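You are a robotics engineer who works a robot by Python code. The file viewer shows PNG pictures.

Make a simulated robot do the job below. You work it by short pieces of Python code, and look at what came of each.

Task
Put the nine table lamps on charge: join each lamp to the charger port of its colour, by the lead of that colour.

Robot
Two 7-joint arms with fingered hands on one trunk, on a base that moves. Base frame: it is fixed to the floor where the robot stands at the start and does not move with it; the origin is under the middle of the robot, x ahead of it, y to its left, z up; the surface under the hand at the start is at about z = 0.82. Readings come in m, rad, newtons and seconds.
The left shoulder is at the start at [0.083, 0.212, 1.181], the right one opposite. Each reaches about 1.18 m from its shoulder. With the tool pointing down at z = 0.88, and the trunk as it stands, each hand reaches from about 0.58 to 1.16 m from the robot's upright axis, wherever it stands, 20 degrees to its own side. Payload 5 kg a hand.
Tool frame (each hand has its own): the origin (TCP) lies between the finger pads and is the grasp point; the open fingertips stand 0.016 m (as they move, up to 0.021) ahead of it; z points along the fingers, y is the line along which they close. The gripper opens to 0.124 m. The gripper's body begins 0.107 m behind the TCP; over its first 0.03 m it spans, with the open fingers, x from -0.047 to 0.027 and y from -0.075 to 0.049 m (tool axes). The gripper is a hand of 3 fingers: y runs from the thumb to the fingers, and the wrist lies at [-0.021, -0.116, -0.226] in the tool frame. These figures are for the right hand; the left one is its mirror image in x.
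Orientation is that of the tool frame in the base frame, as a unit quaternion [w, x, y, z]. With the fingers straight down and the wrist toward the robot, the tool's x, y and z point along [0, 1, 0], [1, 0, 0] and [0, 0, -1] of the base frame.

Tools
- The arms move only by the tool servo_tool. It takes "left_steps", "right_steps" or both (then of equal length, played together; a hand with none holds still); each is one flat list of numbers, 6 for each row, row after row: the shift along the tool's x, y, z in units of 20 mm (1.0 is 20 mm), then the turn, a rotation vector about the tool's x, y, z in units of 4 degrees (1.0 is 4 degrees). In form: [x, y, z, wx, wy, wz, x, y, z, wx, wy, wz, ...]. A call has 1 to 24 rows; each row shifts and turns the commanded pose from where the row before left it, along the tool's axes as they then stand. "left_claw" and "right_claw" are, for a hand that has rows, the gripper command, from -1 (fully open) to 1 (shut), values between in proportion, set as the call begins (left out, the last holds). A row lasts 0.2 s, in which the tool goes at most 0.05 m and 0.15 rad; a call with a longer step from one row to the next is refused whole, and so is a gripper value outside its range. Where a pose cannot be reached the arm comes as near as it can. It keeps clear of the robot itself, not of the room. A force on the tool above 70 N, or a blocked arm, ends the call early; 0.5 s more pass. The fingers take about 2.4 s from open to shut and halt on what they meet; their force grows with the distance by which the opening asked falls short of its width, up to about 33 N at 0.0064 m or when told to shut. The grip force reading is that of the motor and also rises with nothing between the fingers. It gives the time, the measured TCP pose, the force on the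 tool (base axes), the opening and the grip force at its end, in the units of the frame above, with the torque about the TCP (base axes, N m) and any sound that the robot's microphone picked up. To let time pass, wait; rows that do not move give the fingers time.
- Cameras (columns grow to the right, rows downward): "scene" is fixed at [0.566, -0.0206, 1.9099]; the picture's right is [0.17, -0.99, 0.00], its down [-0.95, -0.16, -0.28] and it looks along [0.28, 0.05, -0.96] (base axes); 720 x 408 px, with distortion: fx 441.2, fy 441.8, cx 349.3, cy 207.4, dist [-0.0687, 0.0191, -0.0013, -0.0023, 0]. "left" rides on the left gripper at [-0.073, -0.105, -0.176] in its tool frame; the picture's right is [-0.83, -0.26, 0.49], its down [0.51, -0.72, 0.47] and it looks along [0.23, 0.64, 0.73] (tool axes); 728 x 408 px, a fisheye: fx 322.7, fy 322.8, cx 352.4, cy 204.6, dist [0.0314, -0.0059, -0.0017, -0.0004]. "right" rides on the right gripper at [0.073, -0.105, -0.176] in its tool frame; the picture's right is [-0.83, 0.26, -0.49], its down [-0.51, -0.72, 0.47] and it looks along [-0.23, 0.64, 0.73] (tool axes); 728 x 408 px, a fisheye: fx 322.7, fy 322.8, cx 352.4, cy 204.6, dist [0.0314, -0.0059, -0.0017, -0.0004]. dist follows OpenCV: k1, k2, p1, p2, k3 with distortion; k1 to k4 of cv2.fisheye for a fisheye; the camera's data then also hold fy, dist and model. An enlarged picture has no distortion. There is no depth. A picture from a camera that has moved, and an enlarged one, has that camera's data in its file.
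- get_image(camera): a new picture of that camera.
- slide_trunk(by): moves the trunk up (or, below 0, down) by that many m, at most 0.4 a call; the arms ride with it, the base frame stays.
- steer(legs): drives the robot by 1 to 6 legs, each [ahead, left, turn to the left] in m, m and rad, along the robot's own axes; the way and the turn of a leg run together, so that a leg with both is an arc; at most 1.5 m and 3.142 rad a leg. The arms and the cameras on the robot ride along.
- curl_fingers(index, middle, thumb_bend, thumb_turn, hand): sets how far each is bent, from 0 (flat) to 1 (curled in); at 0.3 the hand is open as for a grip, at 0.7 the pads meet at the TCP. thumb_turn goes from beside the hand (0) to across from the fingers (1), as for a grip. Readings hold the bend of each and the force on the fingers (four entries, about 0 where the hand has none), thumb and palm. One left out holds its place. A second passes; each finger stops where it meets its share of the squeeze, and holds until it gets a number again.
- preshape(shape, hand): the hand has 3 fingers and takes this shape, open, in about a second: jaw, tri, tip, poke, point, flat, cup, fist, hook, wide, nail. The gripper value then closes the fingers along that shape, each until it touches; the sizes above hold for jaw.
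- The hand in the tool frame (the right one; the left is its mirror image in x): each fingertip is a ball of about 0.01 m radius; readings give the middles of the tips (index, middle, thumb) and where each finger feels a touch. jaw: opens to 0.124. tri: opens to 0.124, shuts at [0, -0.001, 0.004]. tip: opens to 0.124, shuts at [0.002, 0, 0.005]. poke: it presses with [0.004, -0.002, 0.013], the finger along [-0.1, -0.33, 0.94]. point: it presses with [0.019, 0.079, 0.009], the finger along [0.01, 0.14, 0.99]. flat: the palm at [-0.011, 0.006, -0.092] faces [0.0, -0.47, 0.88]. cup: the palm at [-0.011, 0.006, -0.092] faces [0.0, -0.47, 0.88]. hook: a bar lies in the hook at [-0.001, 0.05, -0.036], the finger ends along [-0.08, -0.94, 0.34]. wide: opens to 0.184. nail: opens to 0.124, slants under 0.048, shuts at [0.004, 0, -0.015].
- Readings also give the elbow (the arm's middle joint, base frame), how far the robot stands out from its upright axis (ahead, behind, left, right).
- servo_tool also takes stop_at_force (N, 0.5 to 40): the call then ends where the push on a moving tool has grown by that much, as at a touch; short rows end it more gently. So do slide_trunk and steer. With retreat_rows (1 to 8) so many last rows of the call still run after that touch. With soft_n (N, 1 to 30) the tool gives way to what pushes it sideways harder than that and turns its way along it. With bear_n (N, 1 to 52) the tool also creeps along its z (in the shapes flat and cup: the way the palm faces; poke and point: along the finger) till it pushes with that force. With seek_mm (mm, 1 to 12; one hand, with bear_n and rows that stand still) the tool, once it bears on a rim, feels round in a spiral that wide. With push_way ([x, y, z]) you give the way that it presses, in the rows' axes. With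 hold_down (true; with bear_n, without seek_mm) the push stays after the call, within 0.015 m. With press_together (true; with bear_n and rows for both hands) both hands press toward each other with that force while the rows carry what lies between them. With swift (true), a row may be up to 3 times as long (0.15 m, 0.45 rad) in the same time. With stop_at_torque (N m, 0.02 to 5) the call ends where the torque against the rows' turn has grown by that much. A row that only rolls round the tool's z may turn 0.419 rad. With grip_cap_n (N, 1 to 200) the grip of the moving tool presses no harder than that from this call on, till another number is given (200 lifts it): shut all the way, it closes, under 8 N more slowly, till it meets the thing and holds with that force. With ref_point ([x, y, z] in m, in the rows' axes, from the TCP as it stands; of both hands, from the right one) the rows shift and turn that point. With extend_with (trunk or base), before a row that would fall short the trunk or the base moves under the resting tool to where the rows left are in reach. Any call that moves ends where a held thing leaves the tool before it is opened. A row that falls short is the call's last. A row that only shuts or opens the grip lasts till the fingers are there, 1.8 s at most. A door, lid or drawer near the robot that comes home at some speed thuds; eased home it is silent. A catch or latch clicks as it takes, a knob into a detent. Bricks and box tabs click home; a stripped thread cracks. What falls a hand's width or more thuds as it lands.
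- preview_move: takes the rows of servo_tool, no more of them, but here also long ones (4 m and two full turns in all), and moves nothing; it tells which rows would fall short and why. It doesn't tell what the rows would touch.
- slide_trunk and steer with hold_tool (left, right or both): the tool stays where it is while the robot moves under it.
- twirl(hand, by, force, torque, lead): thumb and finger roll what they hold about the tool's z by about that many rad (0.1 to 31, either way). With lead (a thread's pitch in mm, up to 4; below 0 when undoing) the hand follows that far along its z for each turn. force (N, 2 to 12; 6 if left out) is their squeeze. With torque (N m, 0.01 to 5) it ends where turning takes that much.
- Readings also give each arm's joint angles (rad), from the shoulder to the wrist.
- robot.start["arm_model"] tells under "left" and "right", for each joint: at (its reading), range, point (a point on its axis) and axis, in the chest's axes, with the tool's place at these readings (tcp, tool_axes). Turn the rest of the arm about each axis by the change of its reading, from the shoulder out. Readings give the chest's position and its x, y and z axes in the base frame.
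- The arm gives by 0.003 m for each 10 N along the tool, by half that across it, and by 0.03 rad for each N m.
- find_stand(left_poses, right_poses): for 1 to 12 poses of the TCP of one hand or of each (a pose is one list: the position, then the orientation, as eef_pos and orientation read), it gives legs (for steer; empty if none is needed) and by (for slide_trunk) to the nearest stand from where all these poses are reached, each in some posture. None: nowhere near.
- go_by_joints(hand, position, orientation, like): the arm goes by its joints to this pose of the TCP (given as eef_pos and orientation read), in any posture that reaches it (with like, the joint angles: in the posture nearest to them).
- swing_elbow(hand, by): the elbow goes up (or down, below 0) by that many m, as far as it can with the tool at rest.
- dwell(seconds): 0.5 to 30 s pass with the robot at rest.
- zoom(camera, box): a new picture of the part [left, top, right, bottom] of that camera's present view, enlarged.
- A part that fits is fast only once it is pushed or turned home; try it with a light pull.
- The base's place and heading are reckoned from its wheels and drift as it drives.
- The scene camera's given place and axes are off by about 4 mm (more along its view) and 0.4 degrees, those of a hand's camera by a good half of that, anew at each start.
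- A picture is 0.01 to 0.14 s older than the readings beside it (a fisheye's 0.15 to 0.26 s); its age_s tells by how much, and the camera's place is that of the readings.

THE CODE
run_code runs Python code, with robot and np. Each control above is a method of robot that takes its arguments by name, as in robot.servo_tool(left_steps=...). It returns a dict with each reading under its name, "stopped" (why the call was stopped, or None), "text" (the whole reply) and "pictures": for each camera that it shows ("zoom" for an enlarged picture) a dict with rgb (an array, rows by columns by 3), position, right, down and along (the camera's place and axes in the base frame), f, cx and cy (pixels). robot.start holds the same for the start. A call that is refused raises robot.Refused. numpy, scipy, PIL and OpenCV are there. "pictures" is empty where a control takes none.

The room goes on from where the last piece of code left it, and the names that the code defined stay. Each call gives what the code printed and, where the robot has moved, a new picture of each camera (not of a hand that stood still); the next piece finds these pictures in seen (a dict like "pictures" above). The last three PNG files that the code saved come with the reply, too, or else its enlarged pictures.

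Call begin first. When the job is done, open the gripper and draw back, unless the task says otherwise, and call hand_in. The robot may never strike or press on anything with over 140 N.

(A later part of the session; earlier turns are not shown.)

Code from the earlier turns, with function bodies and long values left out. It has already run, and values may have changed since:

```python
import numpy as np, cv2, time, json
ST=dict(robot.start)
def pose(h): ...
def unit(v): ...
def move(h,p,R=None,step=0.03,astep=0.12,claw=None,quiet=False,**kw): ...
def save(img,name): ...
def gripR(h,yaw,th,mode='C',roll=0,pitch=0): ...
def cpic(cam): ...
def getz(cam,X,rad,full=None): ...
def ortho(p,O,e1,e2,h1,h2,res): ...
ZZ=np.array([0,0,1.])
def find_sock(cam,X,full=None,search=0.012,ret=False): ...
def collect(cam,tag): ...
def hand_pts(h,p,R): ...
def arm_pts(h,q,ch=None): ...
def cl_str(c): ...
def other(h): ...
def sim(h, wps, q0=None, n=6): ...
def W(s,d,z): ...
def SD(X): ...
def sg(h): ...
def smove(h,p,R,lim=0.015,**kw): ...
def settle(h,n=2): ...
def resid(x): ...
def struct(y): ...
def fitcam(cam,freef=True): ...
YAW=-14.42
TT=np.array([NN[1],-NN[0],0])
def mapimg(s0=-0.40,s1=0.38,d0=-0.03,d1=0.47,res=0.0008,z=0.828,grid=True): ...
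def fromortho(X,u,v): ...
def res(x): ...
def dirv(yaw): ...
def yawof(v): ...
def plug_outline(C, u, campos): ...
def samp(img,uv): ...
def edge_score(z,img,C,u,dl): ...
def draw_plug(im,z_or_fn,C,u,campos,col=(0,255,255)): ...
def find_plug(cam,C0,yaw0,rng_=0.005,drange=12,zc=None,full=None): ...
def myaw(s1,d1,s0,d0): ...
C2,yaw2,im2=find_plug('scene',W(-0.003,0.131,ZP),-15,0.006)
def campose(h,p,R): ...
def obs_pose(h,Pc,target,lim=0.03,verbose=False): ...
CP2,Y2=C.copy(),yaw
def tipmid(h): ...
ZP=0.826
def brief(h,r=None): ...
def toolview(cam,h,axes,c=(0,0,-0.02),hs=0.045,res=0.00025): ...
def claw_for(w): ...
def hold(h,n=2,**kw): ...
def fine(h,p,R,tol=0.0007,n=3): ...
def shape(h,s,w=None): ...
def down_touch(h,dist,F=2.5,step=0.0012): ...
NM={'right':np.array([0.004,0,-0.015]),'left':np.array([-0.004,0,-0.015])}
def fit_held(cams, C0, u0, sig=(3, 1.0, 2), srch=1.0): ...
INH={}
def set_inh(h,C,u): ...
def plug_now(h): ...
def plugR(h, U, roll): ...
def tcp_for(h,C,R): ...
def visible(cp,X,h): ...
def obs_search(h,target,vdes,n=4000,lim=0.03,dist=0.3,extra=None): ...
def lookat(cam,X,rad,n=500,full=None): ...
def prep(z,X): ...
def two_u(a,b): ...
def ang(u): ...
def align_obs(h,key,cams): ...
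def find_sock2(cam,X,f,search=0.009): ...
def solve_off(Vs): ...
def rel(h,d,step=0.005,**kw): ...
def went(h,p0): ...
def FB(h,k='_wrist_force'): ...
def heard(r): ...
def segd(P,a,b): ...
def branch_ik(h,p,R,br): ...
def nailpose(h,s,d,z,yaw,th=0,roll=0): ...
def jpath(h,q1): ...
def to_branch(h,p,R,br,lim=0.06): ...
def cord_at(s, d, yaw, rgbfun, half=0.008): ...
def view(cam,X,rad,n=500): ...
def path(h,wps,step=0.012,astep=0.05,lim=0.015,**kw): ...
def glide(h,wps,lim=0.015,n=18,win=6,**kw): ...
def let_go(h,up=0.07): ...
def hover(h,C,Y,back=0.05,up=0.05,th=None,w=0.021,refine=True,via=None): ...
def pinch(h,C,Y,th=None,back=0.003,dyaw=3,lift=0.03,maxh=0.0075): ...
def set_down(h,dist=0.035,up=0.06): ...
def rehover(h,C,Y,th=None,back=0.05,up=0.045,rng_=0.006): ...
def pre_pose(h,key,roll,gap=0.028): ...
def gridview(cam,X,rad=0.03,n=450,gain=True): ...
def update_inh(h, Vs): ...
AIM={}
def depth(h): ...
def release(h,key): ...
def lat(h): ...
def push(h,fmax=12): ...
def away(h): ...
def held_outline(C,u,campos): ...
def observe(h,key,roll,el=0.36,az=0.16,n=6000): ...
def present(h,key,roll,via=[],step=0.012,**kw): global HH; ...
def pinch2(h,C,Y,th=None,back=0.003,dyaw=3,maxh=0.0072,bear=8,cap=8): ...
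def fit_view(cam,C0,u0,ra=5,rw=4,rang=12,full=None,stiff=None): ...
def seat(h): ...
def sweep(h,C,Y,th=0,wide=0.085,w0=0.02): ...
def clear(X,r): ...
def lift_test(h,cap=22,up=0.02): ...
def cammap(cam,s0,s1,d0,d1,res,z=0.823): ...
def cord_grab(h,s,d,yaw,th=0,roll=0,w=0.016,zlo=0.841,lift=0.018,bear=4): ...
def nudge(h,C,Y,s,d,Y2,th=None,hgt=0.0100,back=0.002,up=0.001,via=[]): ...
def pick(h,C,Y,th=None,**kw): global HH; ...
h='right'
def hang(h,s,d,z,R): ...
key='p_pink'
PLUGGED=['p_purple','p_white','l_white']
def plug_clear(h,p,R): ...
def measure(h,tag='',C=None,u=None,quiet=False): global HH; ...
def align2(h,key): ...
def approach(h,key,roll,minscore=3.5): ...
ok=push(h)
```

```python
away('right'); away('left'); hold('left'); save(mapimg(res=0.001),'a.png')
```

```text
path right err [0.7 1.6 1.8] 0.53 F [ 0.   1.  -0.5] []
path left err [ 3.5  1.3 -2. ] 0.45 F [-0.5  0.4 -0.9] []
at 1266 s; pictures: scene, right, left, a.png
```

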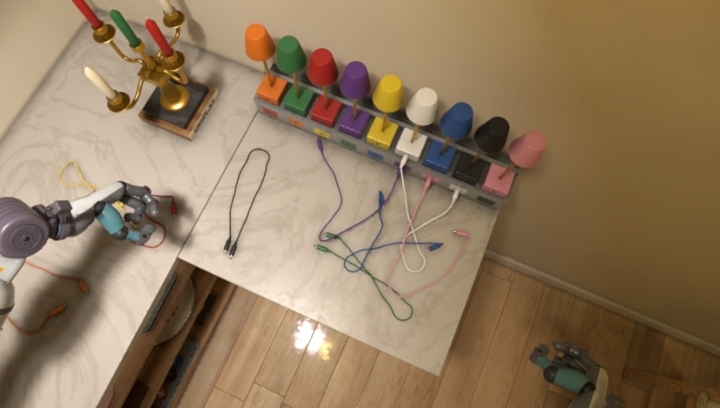

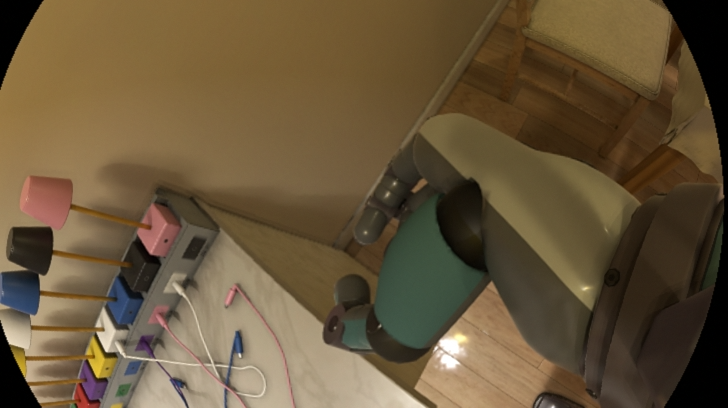

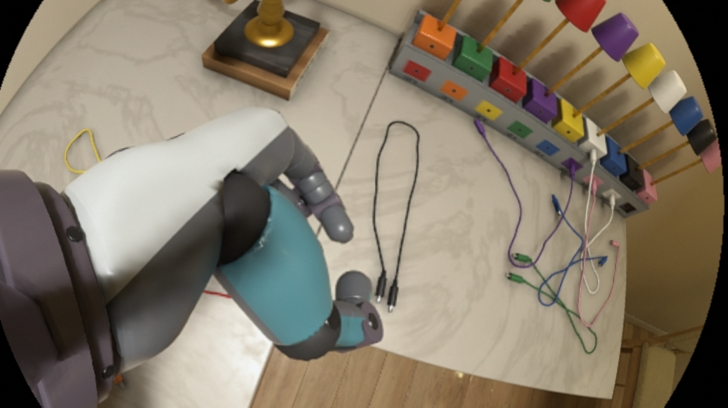

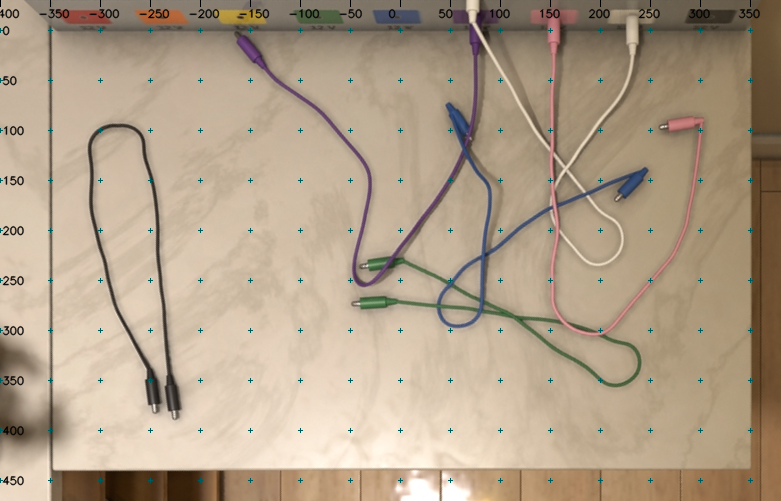

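```python
h='right'; keep=INH[h]; PL0=list(PLUGGED); PLUGGED[:]=PL0+['l_pink']
for tilt in (28,38):
    t=np.radians(tilt); INH[h]=(np.array([0.0014,-0.0035,-0.009]),unit(np.array([np.cos(t),-0.09,np.sin(t)])))
    for roll in (0,10,20,35,50):
        p,R=pre_pose(h,'p_black',roll,-0.009); cp=campose(h,*pre_pose(h,'p_black',roll,0.02))
        print(tilt,roll,plug_clear(h,p,R),cl_str(clear(*hand_pts(h,p,R))),'cam',(SD(cp['position'])*1000).round(0))
INH[h]=keep; PLUGGED[:]=PL0
save(mapimg(0.12,0.36,0.04,0.26,0.0004),'a.png'); save(mapimg(0.0,0.16,0.04,0.33,0.0005),'b.png')
```

```text
28 0 {'p_white': 27, 'l_pink': -1} lamp 11 tip -1 wall 84 cand 542 tab 51 cam [ 198.   53. 1043.]
28 10 {'l_pink': 1} lamp 6 tip -1 wall 84 cand 575 tab 44 cam [ 232.   53. 1059.]
28 20 {'l_pink': -1} lamp 11 tip -1 wall 84 cand 611 tab 37 cam [ 268.   53. 1069.]
28 35 {'l_pink': -14} lamp 8 tip -1 wall 84 cand 667 tab 25 cam [ 324.   53. 1072.]
28 50 {'l_pink': -18} lamp 11 tip -1 wall 84 cand 707 tab 13 cam [ 379.   53. 1060.]
38 0 {'p_white': 24, 'l_pink': 8} lamp 17 tip -3 wall 82 cand 542 tab 44 cam [ 196.   85. 1037.]
38 10 {'l_pink': 9} lamp 17 tip -3 wall 82 cand 571 tab 38 cam [ 228.   85. 1054.]
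38 20 {'l_pink': 3} lamp 17 tip -3 wall 82 cand 603 tab 31 cam [ 263.   85. 1064.]
38 35 {'l_pink': -9} lamp 17 tip -3 wall 82 cand 654 tab 20 cam [ 318.   85. 1068.]
38 50 {'l_pink': -16} lamp 17 tip -3 wall 82 cand 706 tab 10 cam [ 372.   85. 1058.]
at 1266 s; pictures: a.png, b.png
```

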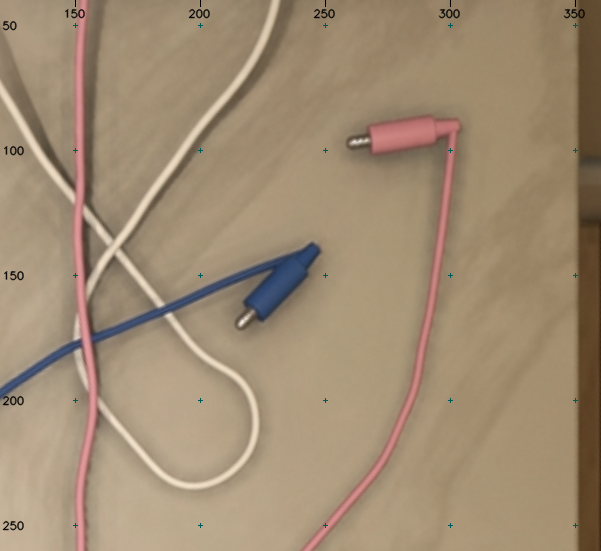

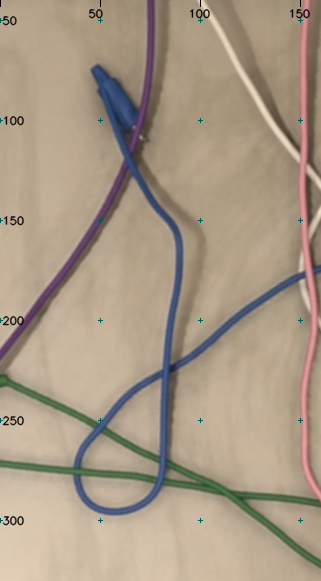

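```python
h='right'
C,Y,im=find_plug('scene',W(0.281,0.094,ZP),YAW+98,0.005,12)
C,Y,im2=hover(h,C,Y); save(np.hstack([im,im2]),'a.png')
```

```text
plug scene [282.   92.7 826. ] yaw 84.6 score 6.29
path right err [ 0.  -1.7  0.2] 0.28 F [-0.  -0.6  0.3] []
at the plug: lamp 27 tip 60 wall 112 cand 686 tab 10 jm 570 -e -0 oth 597 [2.037, 1.098, -1.796, 1.564, -1.328, 0.379, -2.541]
plug right [283.   92.3 826. ] yaw 83.6 score 6.82
at 1272 s; pictures: scene, right, a.png
```

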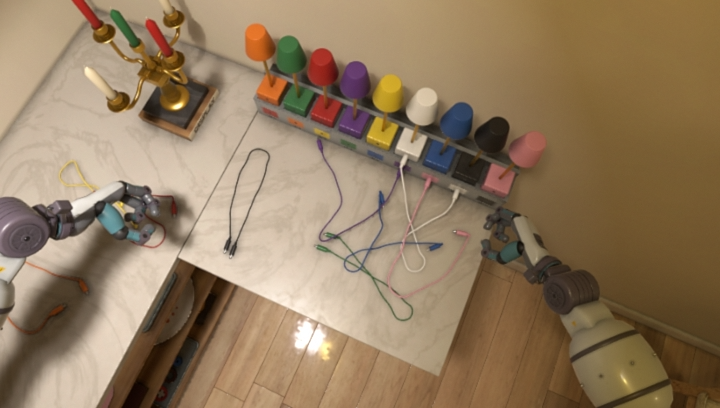

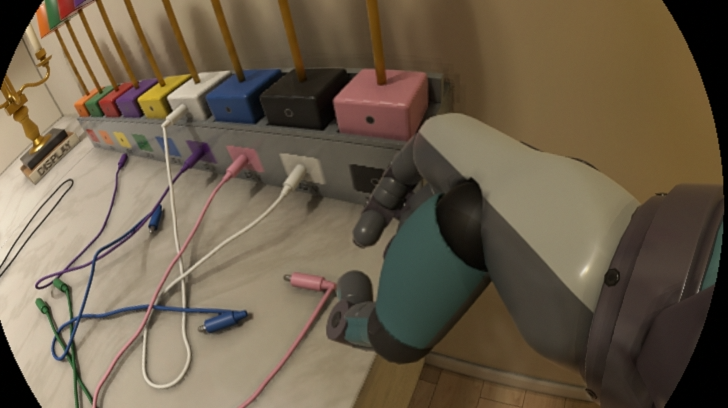

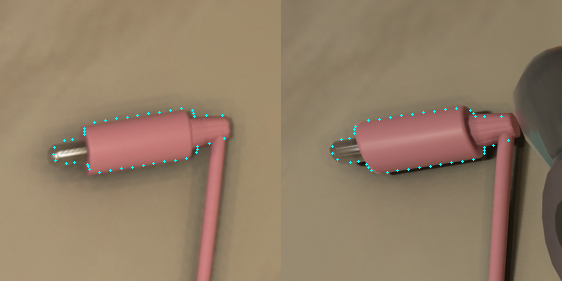

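```python
C,Y=nudge(h,C,Y,0.11,0.385,YAW+85,up=0.022,via=[(0.30,0.25),(0.26,0.385)])
away(h); hold(h); save(mapimg(res=0.001),'a.png')
```

```text
nudge: nails off by [-0.8  0.3  9.1] None
  held 0.0046 [[-0.0001, 0.0045, -0.0059], None, [0.0001, -0.0081, -0.006]]
Traceback (most recent call last):
  File "code129", line 1, in <module>
    C,Y=nudge(h,C,Y,0.11,0.385,YAW+85,up=0.022,via=[(0.30,0.25),(0.26,0.385)])
        ~~~~~^^^^^^^^^^^^^^^^^^^^^^^^^^^^^^^^^^^^^^^^^^^^^^^^^^^^^^^^^^^^^^^^^
  File "code111", line 14, in nudge
    path(h,w,step=0.006,astep=0.05,lim=0.003); r=hold(h); print('  still',r.get(h+'_touch'))
    ~~~~^^^^^^^^^^^^^^^^^^^^^^^^^^^^^^^^^^^^^
  File "code50", line 4, in path
    if min(w['lamp'],w['cand'],w['wall'],w['tab'],w['oth'])<lim or w['-e']<-0.004: raise RuntimeError('unsafe '+cl_str(w))
                                                                                   ^^^^^^^^^^^^^^^^^^^^^^^^^^^^^^^^^^^^^^^
RuntimeError: unsafe lamp 31 tip 61 wall 57 cand 594 tab -19 jm 0 -e -26 oth 445
at 1280 s; pictures: scene, right
```

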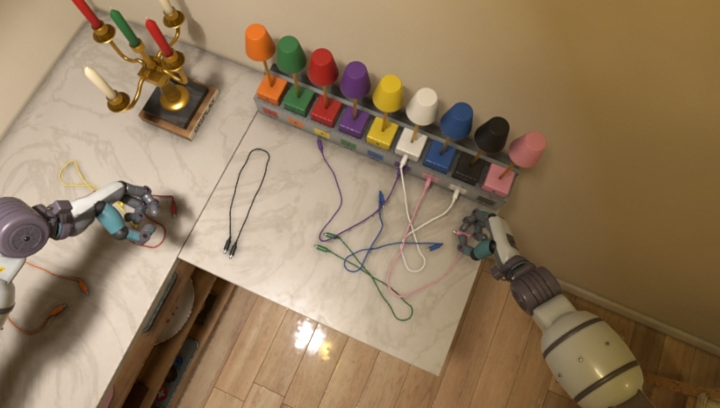

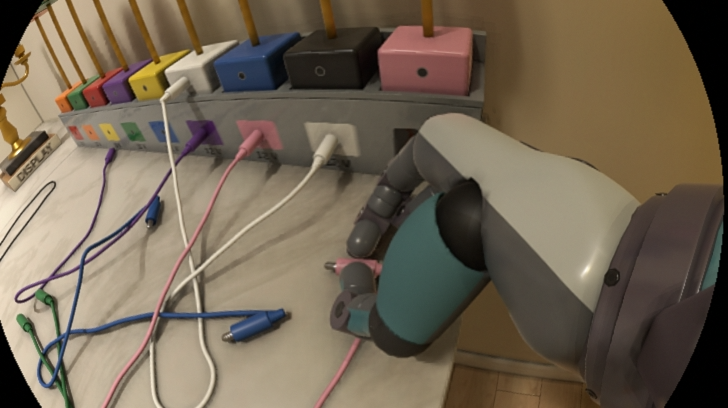

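```python
p,R=pose(h); print(ST['right_joint angles'],[j['range'] for j in robot.start['arm_model']['right']['joints']] if 'joints' in robot.start['arm_model']['right'] else robot.start['arm_model']['right'])
z=(p+R@NM[h])[2]
def wp(s,d,yaw,up=0.022,th=40): R2=gripR(h,YAW+yaw-3,th); return W(s,d,z+up)-R2@NM[h],R2
for yaw in (98,85,70,55,40):
    for pts in ([(0.3,0.25)],[(0.3,0.25),(0.26,0.385)],[(0.3,0.25),(0.26,0.385),(0.11,0.385)]):
        w,q=sim(h,[(p+ZZ*0.022,R)]+[wp(a,b,yaw) for a,b in pts]); print(yaw,pts[-1],cl_str(w),np.round(q,2))
```

```text
[2.096, 1.016, -1.953, 1.604, -1.785, 0.26, -1.981] {'at': [0.06999, 2.26736, 0.51452, 2.09841, 1.47411, -0.82851, 1.10654], 'range': [[-1.15192, 2.96706], [-0.40143, 2.56563], [-2.56563, 2.56563], [0.03491, 2.51327], [-2.86234, 2.86234], [-2.00713, 2.00713], [-3.00197, 3.00197]], 'point': [[0.02, -0.128, 0.0], [0.02, -0.2117, 0.0], [0.0136, -0.3218, 0.0918], [0.0288, -0.5674, 0.3219], [0.1486, -0.4923, 0.3575], [0.3738, -0.2944, 0.3742], [0.4249, -0.2944, 0.3539]], 'axis': [[0.0, -1.0, 0.0], [-0.9975, 0.0, -0.07], [-0.0449, -0.7671, 0.64], [-0.5377, 0.5585, 0.6317], [0.75, 0.659, 0.0557], [0.3315, -0.4475, 0.8305], [0.9288, 0.0001, -0.3707]], 'slides': [False, False, False, False, False, False, False], 'tcp': [0.5898, -0.2731, 0.2415], 'tool_axes': [[-0.0002, 1.0, -0.0001], [0.855, 0.0002, 0.5187], [0.5187, 0.0, -0.855]]}
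98 (0.3, 0.25) lamp 31 tip 61 wall 116 cand 690 tab 25 jm 452 -e -0 oth 598 [ 1.71  1.29 -1.5   2.06 -2.27  0.49 -1.64]
98 (0.26, 0.385) lamp 31 tip 61 wall 81 cand 690 tab 25 jm 130 -e -0 oth 584 [ 1.3   1.33 -1.17  2.38 -2.63  0.69 -1.34]
98 (0.11, 0.385) lamp 31 tip 61 wall 75 cand 587 tab 2 jm 130 -e -0 oth 444 [ 1.16  0.86 -0.94  2.32 -2.7   1.1  -1.46]
85 (0.3, 0.25) lamp 31 tip 61 wall 103 cand 690 tab 25 jm 261 -e -0 oth 598 [ 1.56  1.27 -1.34  2.15 -2.6   0.71 -1.23]
85 (0.26, 0.385) lamp 31 tip 61 wall 57 cand 690 tab 25 jm 51 -e -0 oth 567 [ 1.05  1.23 -0.92  2.46 -2.81  0.98 -1.15]
85 (0.11, 0.385) lamp 31 tip 61 wall 57 cand 592 tab -19 jm 0 -e -14 oth 443 [ 1.15  0.79 -0.98  2.37 -2.86  1.32 -1.24]
70 (0.3, 0.25) lamp 31 tip 61 wall 97 cand 690 tab 25 jm 76 -e -0 oth 598 [ 1.48  1.21 -1.27  2.22 -2.79  1.01 -0.94]
70 (0.26, 0.385) lamp 31 tip 61 wall 75 cand 690 tab 18 jm 0 -e -41 oth 541 [ 1.21  1.16 -1.12  2.51 -2.86  1.3  -0.87]
70 (0.11, 0.385) lamp 31 tip 61 wall 75 cand 600 tab 16 jm 0 -e -46 oth 421 [ 1.87  0.76 -1.8   2.38 -2.86  1.52 -0.49]
55 (0.3, 0.25) lamp 31 tip 61 wall 116 cand 690 tab 25 jm 0 -e -0 oth 566 [ 1.59  1.13 -1.41  2.26 -2.86  1.32 -0.68]
55 (0.26, 0.385) lamp 31 tip 61 wall 116 cand 690 tab 21 jm 0 -e -32 oth 496 [ 1.94  1.03 -1.93  2.51 -2.86  1.6  -0.33]
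55 (0.11, 0.385) lamp 31 tip 61 wall 116 cand 595 tab 21 jm 0 -e -32 oth 389 [ 2.24  0.49 -2.18  2.35 -2.65  1.66  0.07]
40 (0.3, 0.25) lamp 31 tip 61 wall 116 cand 690 tab 25 jm 24 -e -0 oth 534 [ 1.85  1.02 -1.7   2.25 -2.81  1.59 -0.37]
40 (0.26, 0.385) lamp 31 tip 61 wall 116 cand 690 tab 25 jm 24 -e -0 oth 453 [ 2.21  0.77 -2.22  2.49 -2.69  1.8   0.13]
40 (0.11, 0.385) lamp 31 tip 61 wall 116 cand 591 tab 25 jm 24 -e -0 oth 354 [ 2.33  0.31 -2.23  2.28 -2.36  1.74  0.37]
at 1280 s; pictures: none, as the robot has not moved
```

```python
w=[(p+ZZ*0.012,R),wp(0.30,0.275,98,0.012),wp(0.297,0.275,98,0.0005)]
path(h,w,step=0.006,astep=0.05,lim=0.003); r=hold(h); print(r.get(h+'_touch'))
hold(h,4,claw=claw_for(0.021),grip_cap_n=200); rel(h,ZZ*0.025,step=0.006); rel(h,ZZ*0.05,step=0.015)
away(h); hold(h); save(mapimg(0,0.37,-0.02,0.45,0.0008),'a.png')
```

```text
path right err [ 1.8 -0.9  1.4] 0.14 F [-0.6  0.3  0.1] []
[[-0.0002, 0.0034, -0.0058], None, [-0.0006, -0.0078, -0.0061]]
path right err [ 0.1 -2.   0.5] 0.33 F [ 0.1 -0.2  0.4] []
at 1297 s; pictures: scene, right, a.png
```

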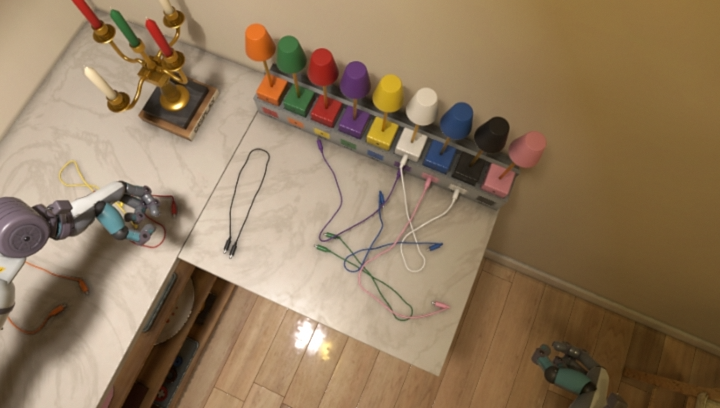

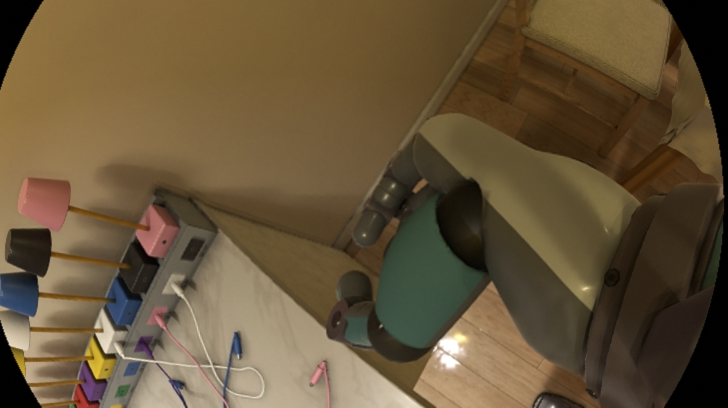

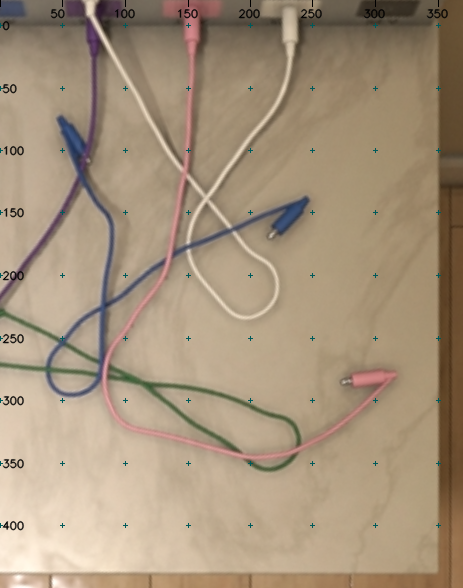

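```python
C,Y,im=find_plug('scene',W(0.231,0.155,ZP),YAW+135,0.005,12)
for th in (0,15,30,40):
    Ra=gripR(h,Y,th); Rb=gripR(h,YAW+15,th)
    w,q=sim(h,[(C+ZZ*0.12-Ra@NM[h],Ra),(C+ZZ*0.01-Ra@NM[h],Ra)]); w2,q2=sim(h,[(C+ZZ*0.12-Ra@NM[h],Ra),(C+ZZ*0.01-Ra@NM[h],Ra),(W(0.285,0.17,0.855)-Rb@NM[h],Rb),(W(0.285,0.125,0.836)-Rb@NM[h],Rb)])
    print(th,cl_str(w),np.round(q,2)); print('   ',cl_str(w2),np.round(q2,2))
save(im,'a.png')
```

```text
plug scene [230.7 154.6 826. ] yaw 124.9 score 6.79
0 lamp 101 tip 129 wall 141 cand 610 tab 31 jm 86 -e -0 oth 565 [ 2.07  0.91 -1.76  1.7  -1.81  0.71 -2.87]
    lamp 80 tip 111 wall 141 cand 544 tab 31 jm 86 -e -0 oth 455 [ 2.26  0.55 -2.06  1.47 -1.81  1.67 -0.65]
15 lamp 85 tip 132 wall 138 cand 617 tab 29 jm 0 -e -35 oth 576 [ 1.71  0.9  -1.26  1.57 -1.58  0.9  -3.  ]
    lamp 85 tip 107 wall 138 cand 568 tab 29 jm 0 -e -35 oth 451 [ 2.23  0.63 -2.02  1.64 -2.05  1.63 -0.42]
30 lamp 67 tip 133 wall 135 cand 624 tab 20 jm 0 -e -69 oth 570 [ 1.39  0.74 -0.73  1.43 -1.55  1.18 -3.  ]
    lamp 67 tip 103 wall 128 cand 591 tab 20 jm 0 -e -69 oth 454 [ 2.19  0.68 -2.02  1.77 -2.29  1.6  -0.18]
40 lamp 54 tip 133 wall 127 cand 624 tab -6 jm 0 -e -77 oth 557 [ 1.3   0.63 -0.51  1.33 -1.54  1.33 -3.  ]
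    lamp 54 tip 101 wall 125 cand 606 tab -6 jm 0 -e -77 oth 458 [ 2.18  0.69 -2.06  1.83 -2.45  1.6  -0.01]
at 1297 s; pictures: a.png
```

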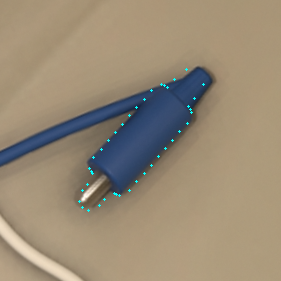

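```python
C,Y,im2=hover(h,C,Y,th=0,back=0.04); save(np.hstack([im2,cv2.resize(gridview(h,C,0.06,400),(im2.shape[0],)*2)]),'a.png')
```

```text
Traceback (most recent call last):
  File "code133", line 1, in <module>
    C,Y,im2=hover(h,C,Y,th=0,back=0.04); save(np.hstack([im2,cv2.resize(gridview(h,C,0.06,400),(im2.shape[0],)*2)]),'a.png')
            ~~~~~^^^^^^^^^^^^^^^^^^^^^^
  File "code58", line 10, in hover
    path(h,(via or [])+[(P+ZZ*0.08,R)],step=0.035,astep=0.12); smove(h,P,R,lim=0.005,quiet=True); hold(h)
    ~~~~^^^^^^^^^^^^^^^^^^^^^^^^^^^^^^^^^^^^^^^^^^^^^^^^^^^^^
  File "code50", line 4, in path
    if min(w['lamp'],w['cand'],w['wall'],w['tab'],w['oth'])<lim or w['-e']<-0.004: raise RuntimeError('unsafe '+cl_str(w))
                                                                                   ^^^^^^^^^^^^^^^^^^^^^^^^^^^^^^^^^^^^^^^
RuntimeError: unsafe lamp 81 tip 99 wall 141 cand 634 tab 151 jm 0 -e -8 oth 588
at 1298 s; pictures: scene
```

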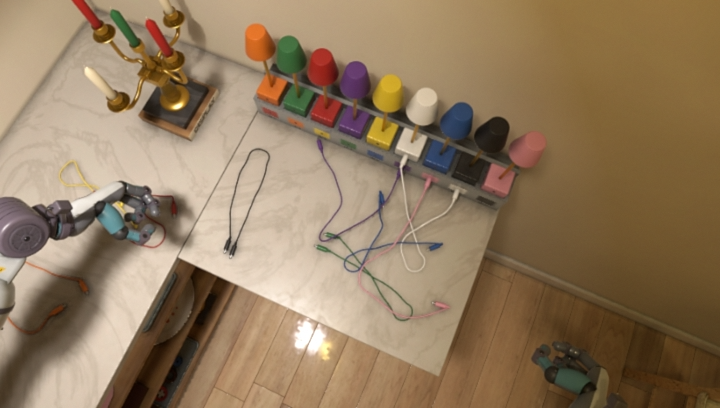

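```python
R=gripR(h,Y-15,0); P=C+ZZ*0.05-dirv(Y)*0.035-R@NM[h]
path(h,[(P+ZZ*0.07,R)],step=0.035,astep=0.12); smove(h,P,R,lim=0.005,quiet=True); hold(h)
C,Y,im2=find_plug(h,C,Y,0.004,6); print(ST['right_joint angles'],ST['right_opening']); save(np.hstack([im2,cv2.resize(gridview(h,C,0.06,400),(im2.shape[0],)*2)]),'a.png')
```

```text
path right err [2.6 1.7 0. ] 0.32 F [ 0.1  0.3 -0.3] []
plug right [233.1 152.5 826. ] yaw 121.5 score 7.15
[2.012, 0.939, -1.634, 1.709, -1.986, 0.86, -2.567] 0.0206
at 1303 s; pictures: scene, right, a.png
```

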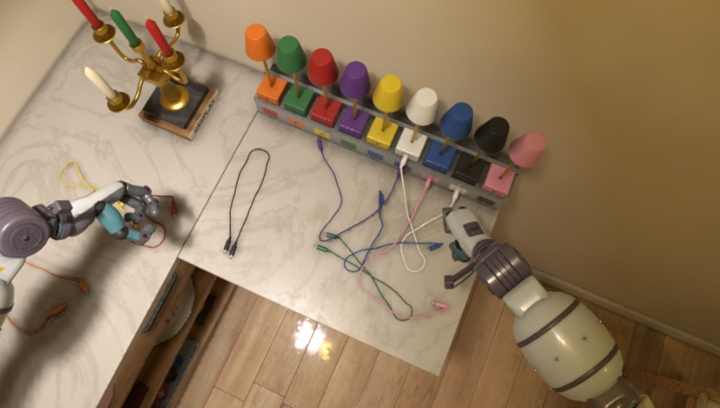

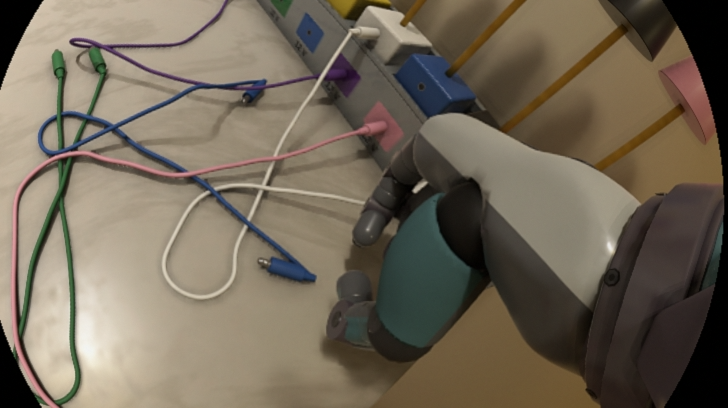

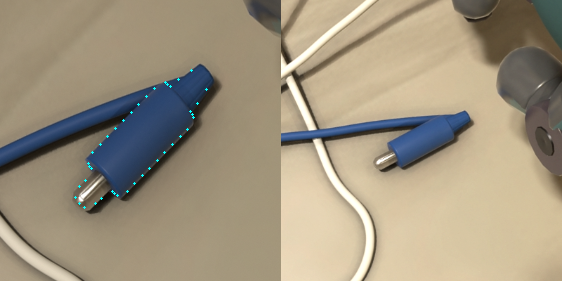

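```python
C2,Y2=nudge(h,C,Y-5,0.290,0.135,YAW+20,th=0,back=-0.002,up=0.022,via=[(0.285,0.19)])
rel(h,ZZ*0.03,step=0.015)
C,Y,im=rehover(h,C2,Y2+5,rng_=0.008); save(np.hstack([im,cv2.resize(gridview(h,C,0.08,400),(im.shape[0],)*2)]),'a.png')
```

```text
nudge: nails off by [ 1.5  1.  11.6] None
  again [0.5 1.5 9.5] None
  held 0.0014 [None, None, [0.0024, -0.01, -0.0067]]
Traceback (most recent call last):
  File "code135", line 1, in <module>
    C2,Y2=nudge(h,C,Y-5,0.290,0.135,YAW+20,th=0,back=-0.002,up=0.022,via=[(0.285,0.19)])
          ~~~~~^^^^^^^^^^^^^^^^^^^^^^^^^^^^^^^^^^^^^^^^^^^^^^^^^^^^^^^^^^^^^^^^^^^^^^^^^
  File "code111", line 11, in nudge
    hold(h,4,claw=claw_for(0.021),grip_cap_n=200); rel(h,ZZ*0.025); raise RuntimeError('not held')
                                                                    ^^^^^^^^^^^^^^^^^^^^^^^^^^^^^^
RuntimeError: not held
at 1315 s; pictures: scene, right
```

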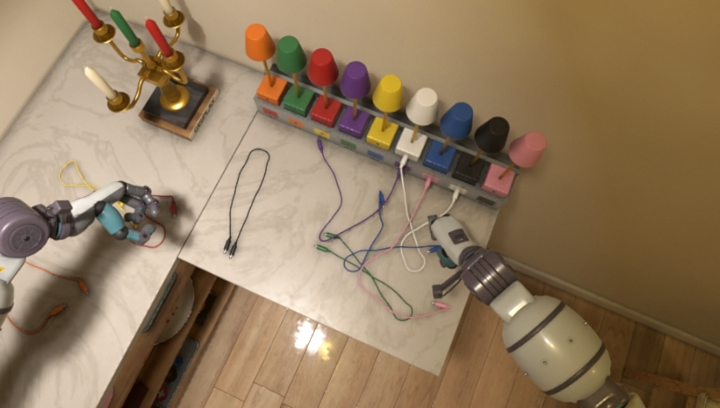

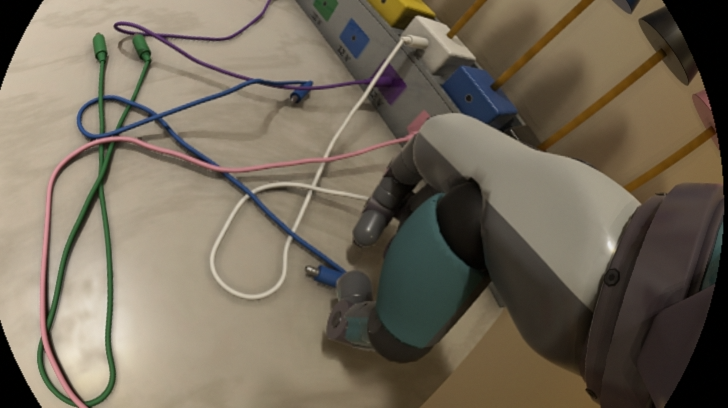

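```python
R=gripR(h,Y-10,0); P=C+ZZ*0.045-dirv(Y)*0.035-R@NM[h]
smove(h,P,R,lim=0.005,quiet=True); hold(h)
C,Y,im2=find_plug(h,C,Y,0.005,12); save(im2,'b.png')
C2,Y2=nudge(h,C,Y-3,0.290,0.135,YAW+20,th=0,hgt=0.0065,back=0.000,up=0.022,via=[(0.285,0.19)])
rel(h,ZZ*0.03,step=0.015)
C,Y,im=rehover(h,C2,Y2+3,rng_=0.008); save(np.hstack([im,cv2.resize(gridview(h,C,0.08,400),(im.shape[0],)*2)]),'a.png')
```

```text
plug right [236.1 158.3 826. ] yaw 121.7 score 6.88
nudge: nails off by [-0.5 -0.   6.5] None
  held 0.0021 [[0.0013, 0.0011, -0.0058], None, [0.0093, -0.0117, -0.0064]]
STOPPED stopped in row 4 (right hand): the held thing left the tool; the commanded pose is now the measured one
path right err [-2.8 53.5 11.3] 113.25 F [ 0.7 -0.4  0.3] []
  still None
plug right [296.9 142.8 826. ] yaw 3.8 score 2.05
at 1334 s; pictures: scene, right, b.png, a.png
```

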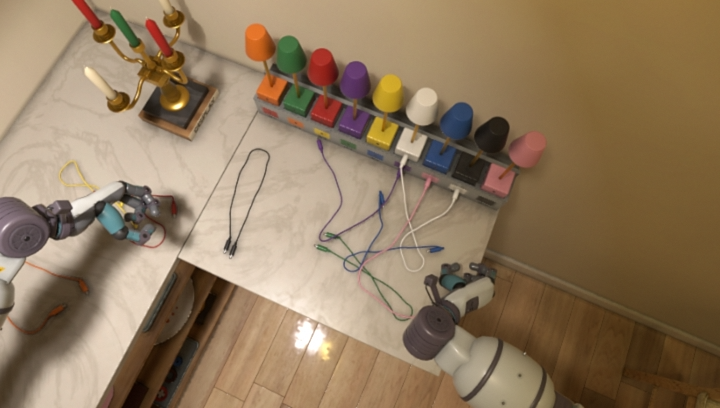

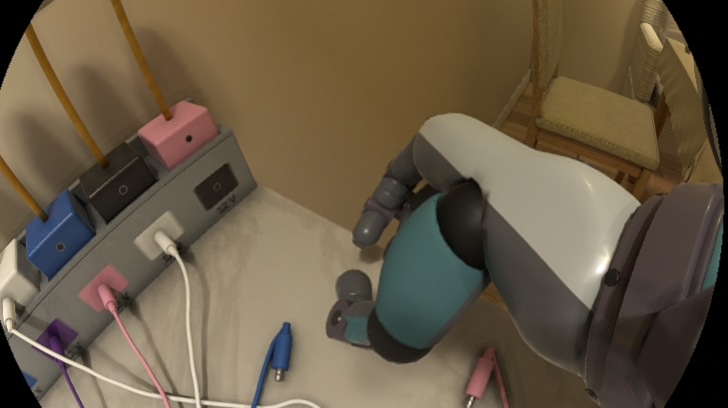

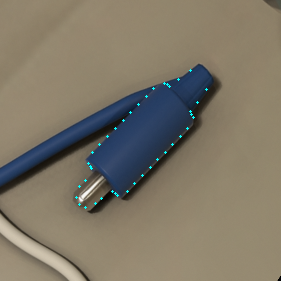

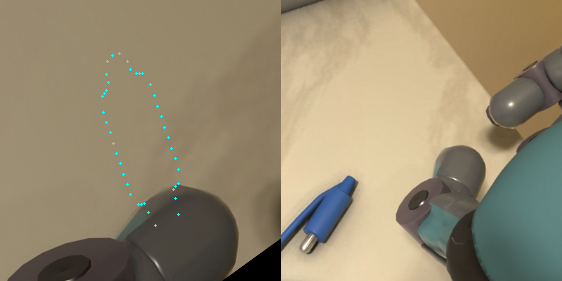

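```python
C,Y,im=find_plug('scene',W(0.238,0.160,ZP),YAW+133,0.008,12)
R=gripR(h,Y-12,0); P=C+ZZ*0.05-dirv(Y)*0.035-R@NM[h]
path(h,[(pose(h)[0]+ZZ*0.04,pose(h)[1]),(P+ZZ*0.04,R)],step=0.035,astep=0.12); smove(h,P,R,lim=0.005,quiet=True); hold(h)
C,Y,im2=find_plug(h,C,Y,0.005,12)
pinch2(h,C,Y,th=0,back=0.0,dyaw=5,bear=5)
save(np.hstack([im2,cv2.resize(gridview(h,C,0.035,400),(im2.shape[0],)*2)]),'a.png')
```

```text
plug scene [234.9 160.5 826. ] yaw 113.8 score 6.65
path right err [1.3 1.1 2.3] 0.36 F [ 0.3 -0.3  0.7] []
plug right [236.5 158.2 826. ] yaw 118.8 score 6.15
STOPPED stopped in row 14 (right hand): the force on the tool changed by as much as was asked; the commanded pose now lies on the row's line, as far along as the tool got
nails off by [0.1 1.1 4.6] [[0.0098, 0.0156, -0.0041], None, None]
pressed: off by [0.2 1.2 4.1] [[0.009, 0.0145, -0.0052], None, None] [-0.1  0.5  5.7]
r t 1348.8 SD [239.9 154.6 815.7] F [0.9, -0.3, 5.2] open 0.0044 grip 8.0 ff [4.4, 0.0, 0.0, 0.0, 8.6, 0.0]
   tips [0.007, 0.0081, -0.0156] [0.0023, -0.0162, -0.0169] touch [[0.0042, 0.0005, -0.0103], None, [0.003, -0.0094, -0.0126]] stopped None
closed: off by [0.4 1.1 4.7]
at 1349 s; pictures: scene, right, a.png
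```

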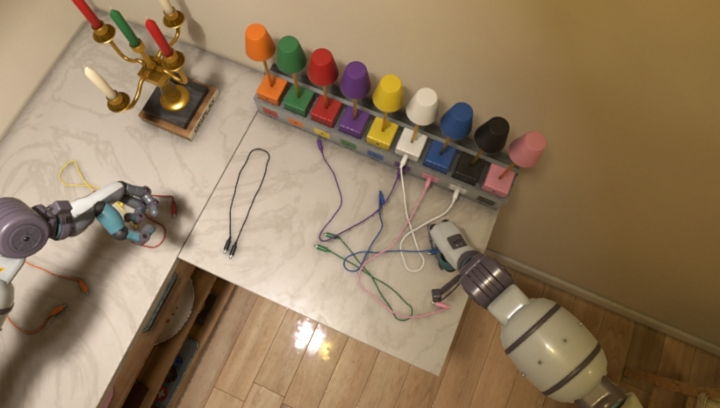

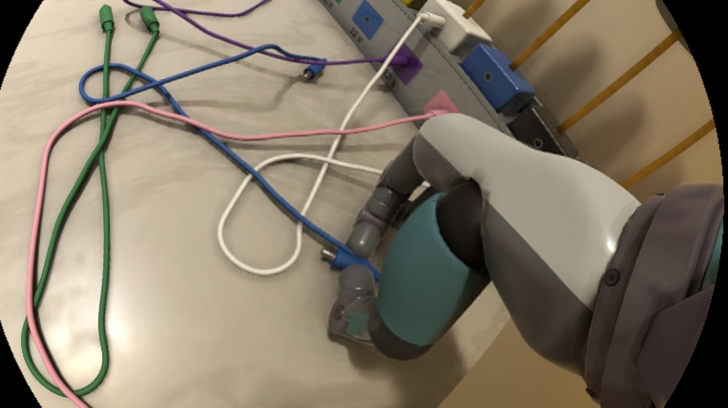

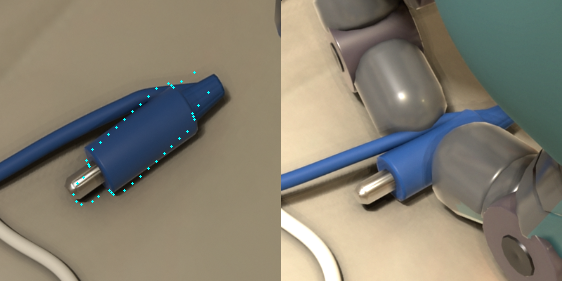

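```python
lift_test(h,cap=14,up=0.014)
p,R=pose(h); zc=plug_now(h)[0][2]
Rb=gripR(h,YAW+12,0)
path(h,[(tcp_for(h,W(0.285,0.19,zc),Rb),Rb),(tcp_for(h,W(0.290,0.135,zc-0.008),Rb),Rb)],step=0.008,astep=0.08,lim=0.003); r=hold(h); print(r.get(h+'_touch'))
i0=gridview(h,plug_now(h)[0],0.06,300)
set_down(h,dist=0.025,up=0.05); C2,u=plug_now(h); C2[2]=ZP
C,Y,im=rehover(h,C2,yawof(u),rng_=0.008); save(np.hstack([cv2.resize(i0,(im.shape[0],)*2),im,cv2.resize(gridview(h,C,0.08,400),(im.shape[0],)*2)]),'a.png')
```

```text
grip 10.1 [[0.0015, 0.0014, -0.0078], None, [0.0022, -0.0098, -0.0082]]
path right err [ 1.8  2.9 -1.9] 0.15 F [ 0.6 -0.9 -0.3] []
[[0.0015, 0.0013, -0.0069], None, [0.0022, -0.0098, -0.0084]]
STOPPED stopped in row 7 (right hand): the force on the tool changed by as much as was asked; the commanded pose now lies on the row's line, as far along as the tool got
down True [287. 134. 828.]
plug right [283.9 133.6 826. ] yaw 24.1 score 5.27
at 1367 s; pictures: scene, right, a.png
```

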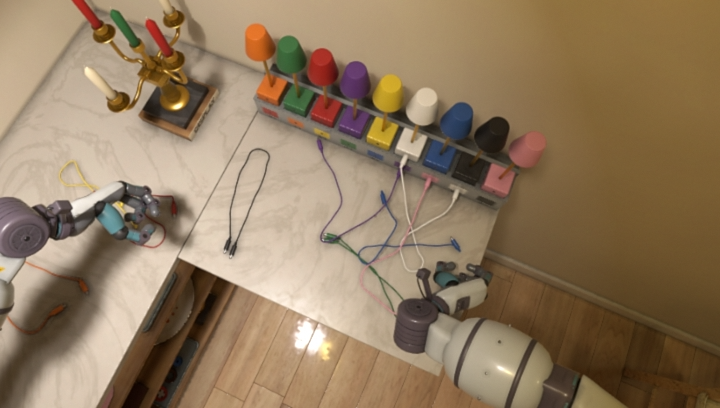

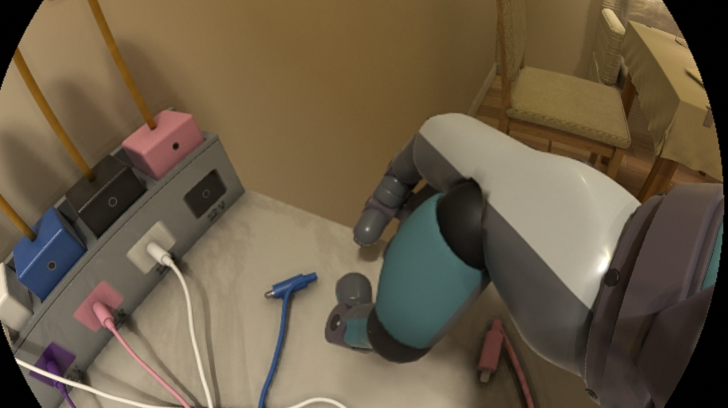

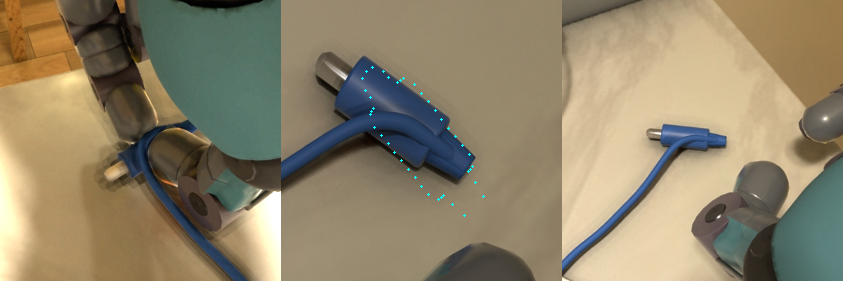

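```python
save(cammap(h,0.17,0.33,0.08,0.23,0.0003),'a.png')
```

```text
at 1367 s; pictures: a.png
```

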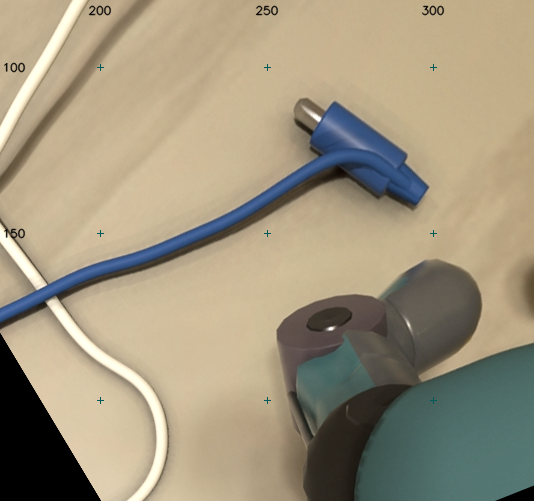

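```python
rel(h,ZZ*0.03,step=0.015)
im=cord_grab(h,0.240,0.146,113,lift=0.012); save(im,'a.png')
```

```text
STOPPED stopped in row 11 (right hand): the force on the tool changed by as much as was asked; the commanded pose now lies on the row's line, as far along as the tool got
nails at [238.4 146.8 832.1] [[0.01, 0.0119, -0.0046], None, None]
r t 1385.2 SD [242.7 145.5 825.6] F [0.2, -0.5, 0.5] open 0.0 grip 29.6 ff [0.0, 0.0, 0.0, 0.1, 0.0, 0.0]
   tips [0.0071, 0.0045, -0.0154] [0.0045, -0.0087, -0.0167] touch None stopped None
at 1386 s; pictures: scene, right, a.png
```

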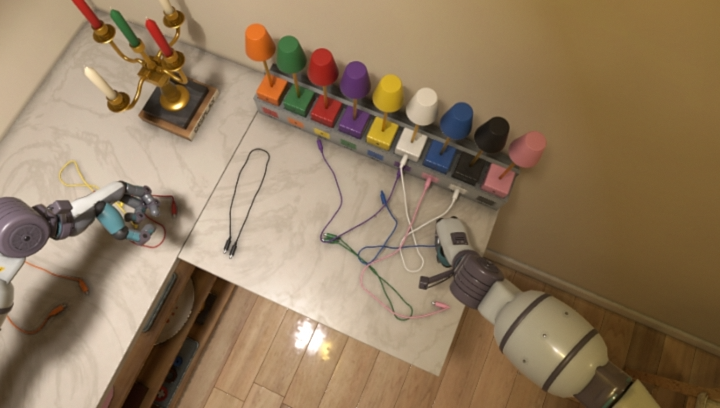

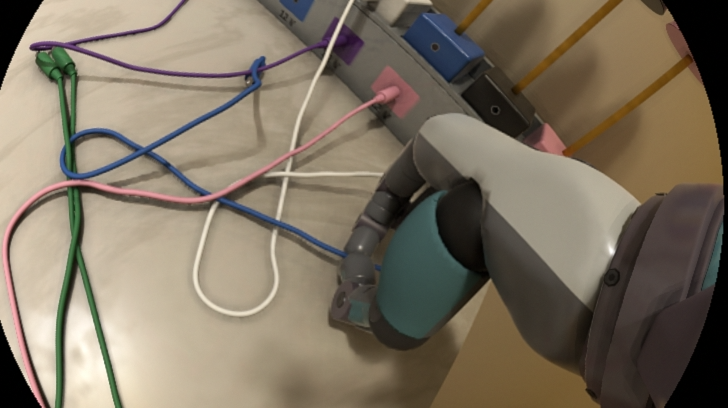

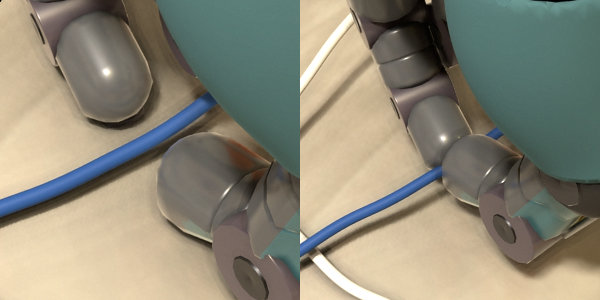

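```python
hold(h,3,claw=claw_for(0.008),grip_cap_n=8)
r=down_touch(h,0.02,F=2.0); hold(h,3,claw=1,grip_cap_n=5); p,R=pose(h); print((SD(p+R@NM[h])*1000).round(1),FB(h))
i0=gridview(h,p+R@NM[h],0.05,300)
rel(h,ZZ*0.0005); z=(pose(h)[0]+R@NM[h])[2]
move(h,W(0.252,0.21,z)-R@NM[h],R,step=0.004,stop_at_force=6); hold(h)
i1=gridview(h,pose(h)[0]+R@NM[h],0.07,300)
let_go(h,0.06); away(h); hold(h); save(np.hstack([i0,i1]),'b.png'); save(mapimg(-0.1,0.37,-0.02,0.40,0.0007),'a.png')
```

```text
STOPPED stopped in row 11 (right hand): the force on the tool changed by as much as was asked; the commanded pose now lies on the row's line, as far along as the tool got
[239.9 147.5 829.8] [-0.8  0.7  0.6]
STOPPED stopped in row 16 (right hand): the force on the tool changed by as much as was asked; the commanded pose now lies on the row's line, as far along as the tool got
move right err [-0.1 -0.2  0. ] 0.0 F [0.0, -0.5, 1.0]
path right err [-0.7  2.1  1.1] 0.39 F [-0.2 -0.6 -0.9] []
at 1404 s; pictures: scene, right, b.png, a.png
```

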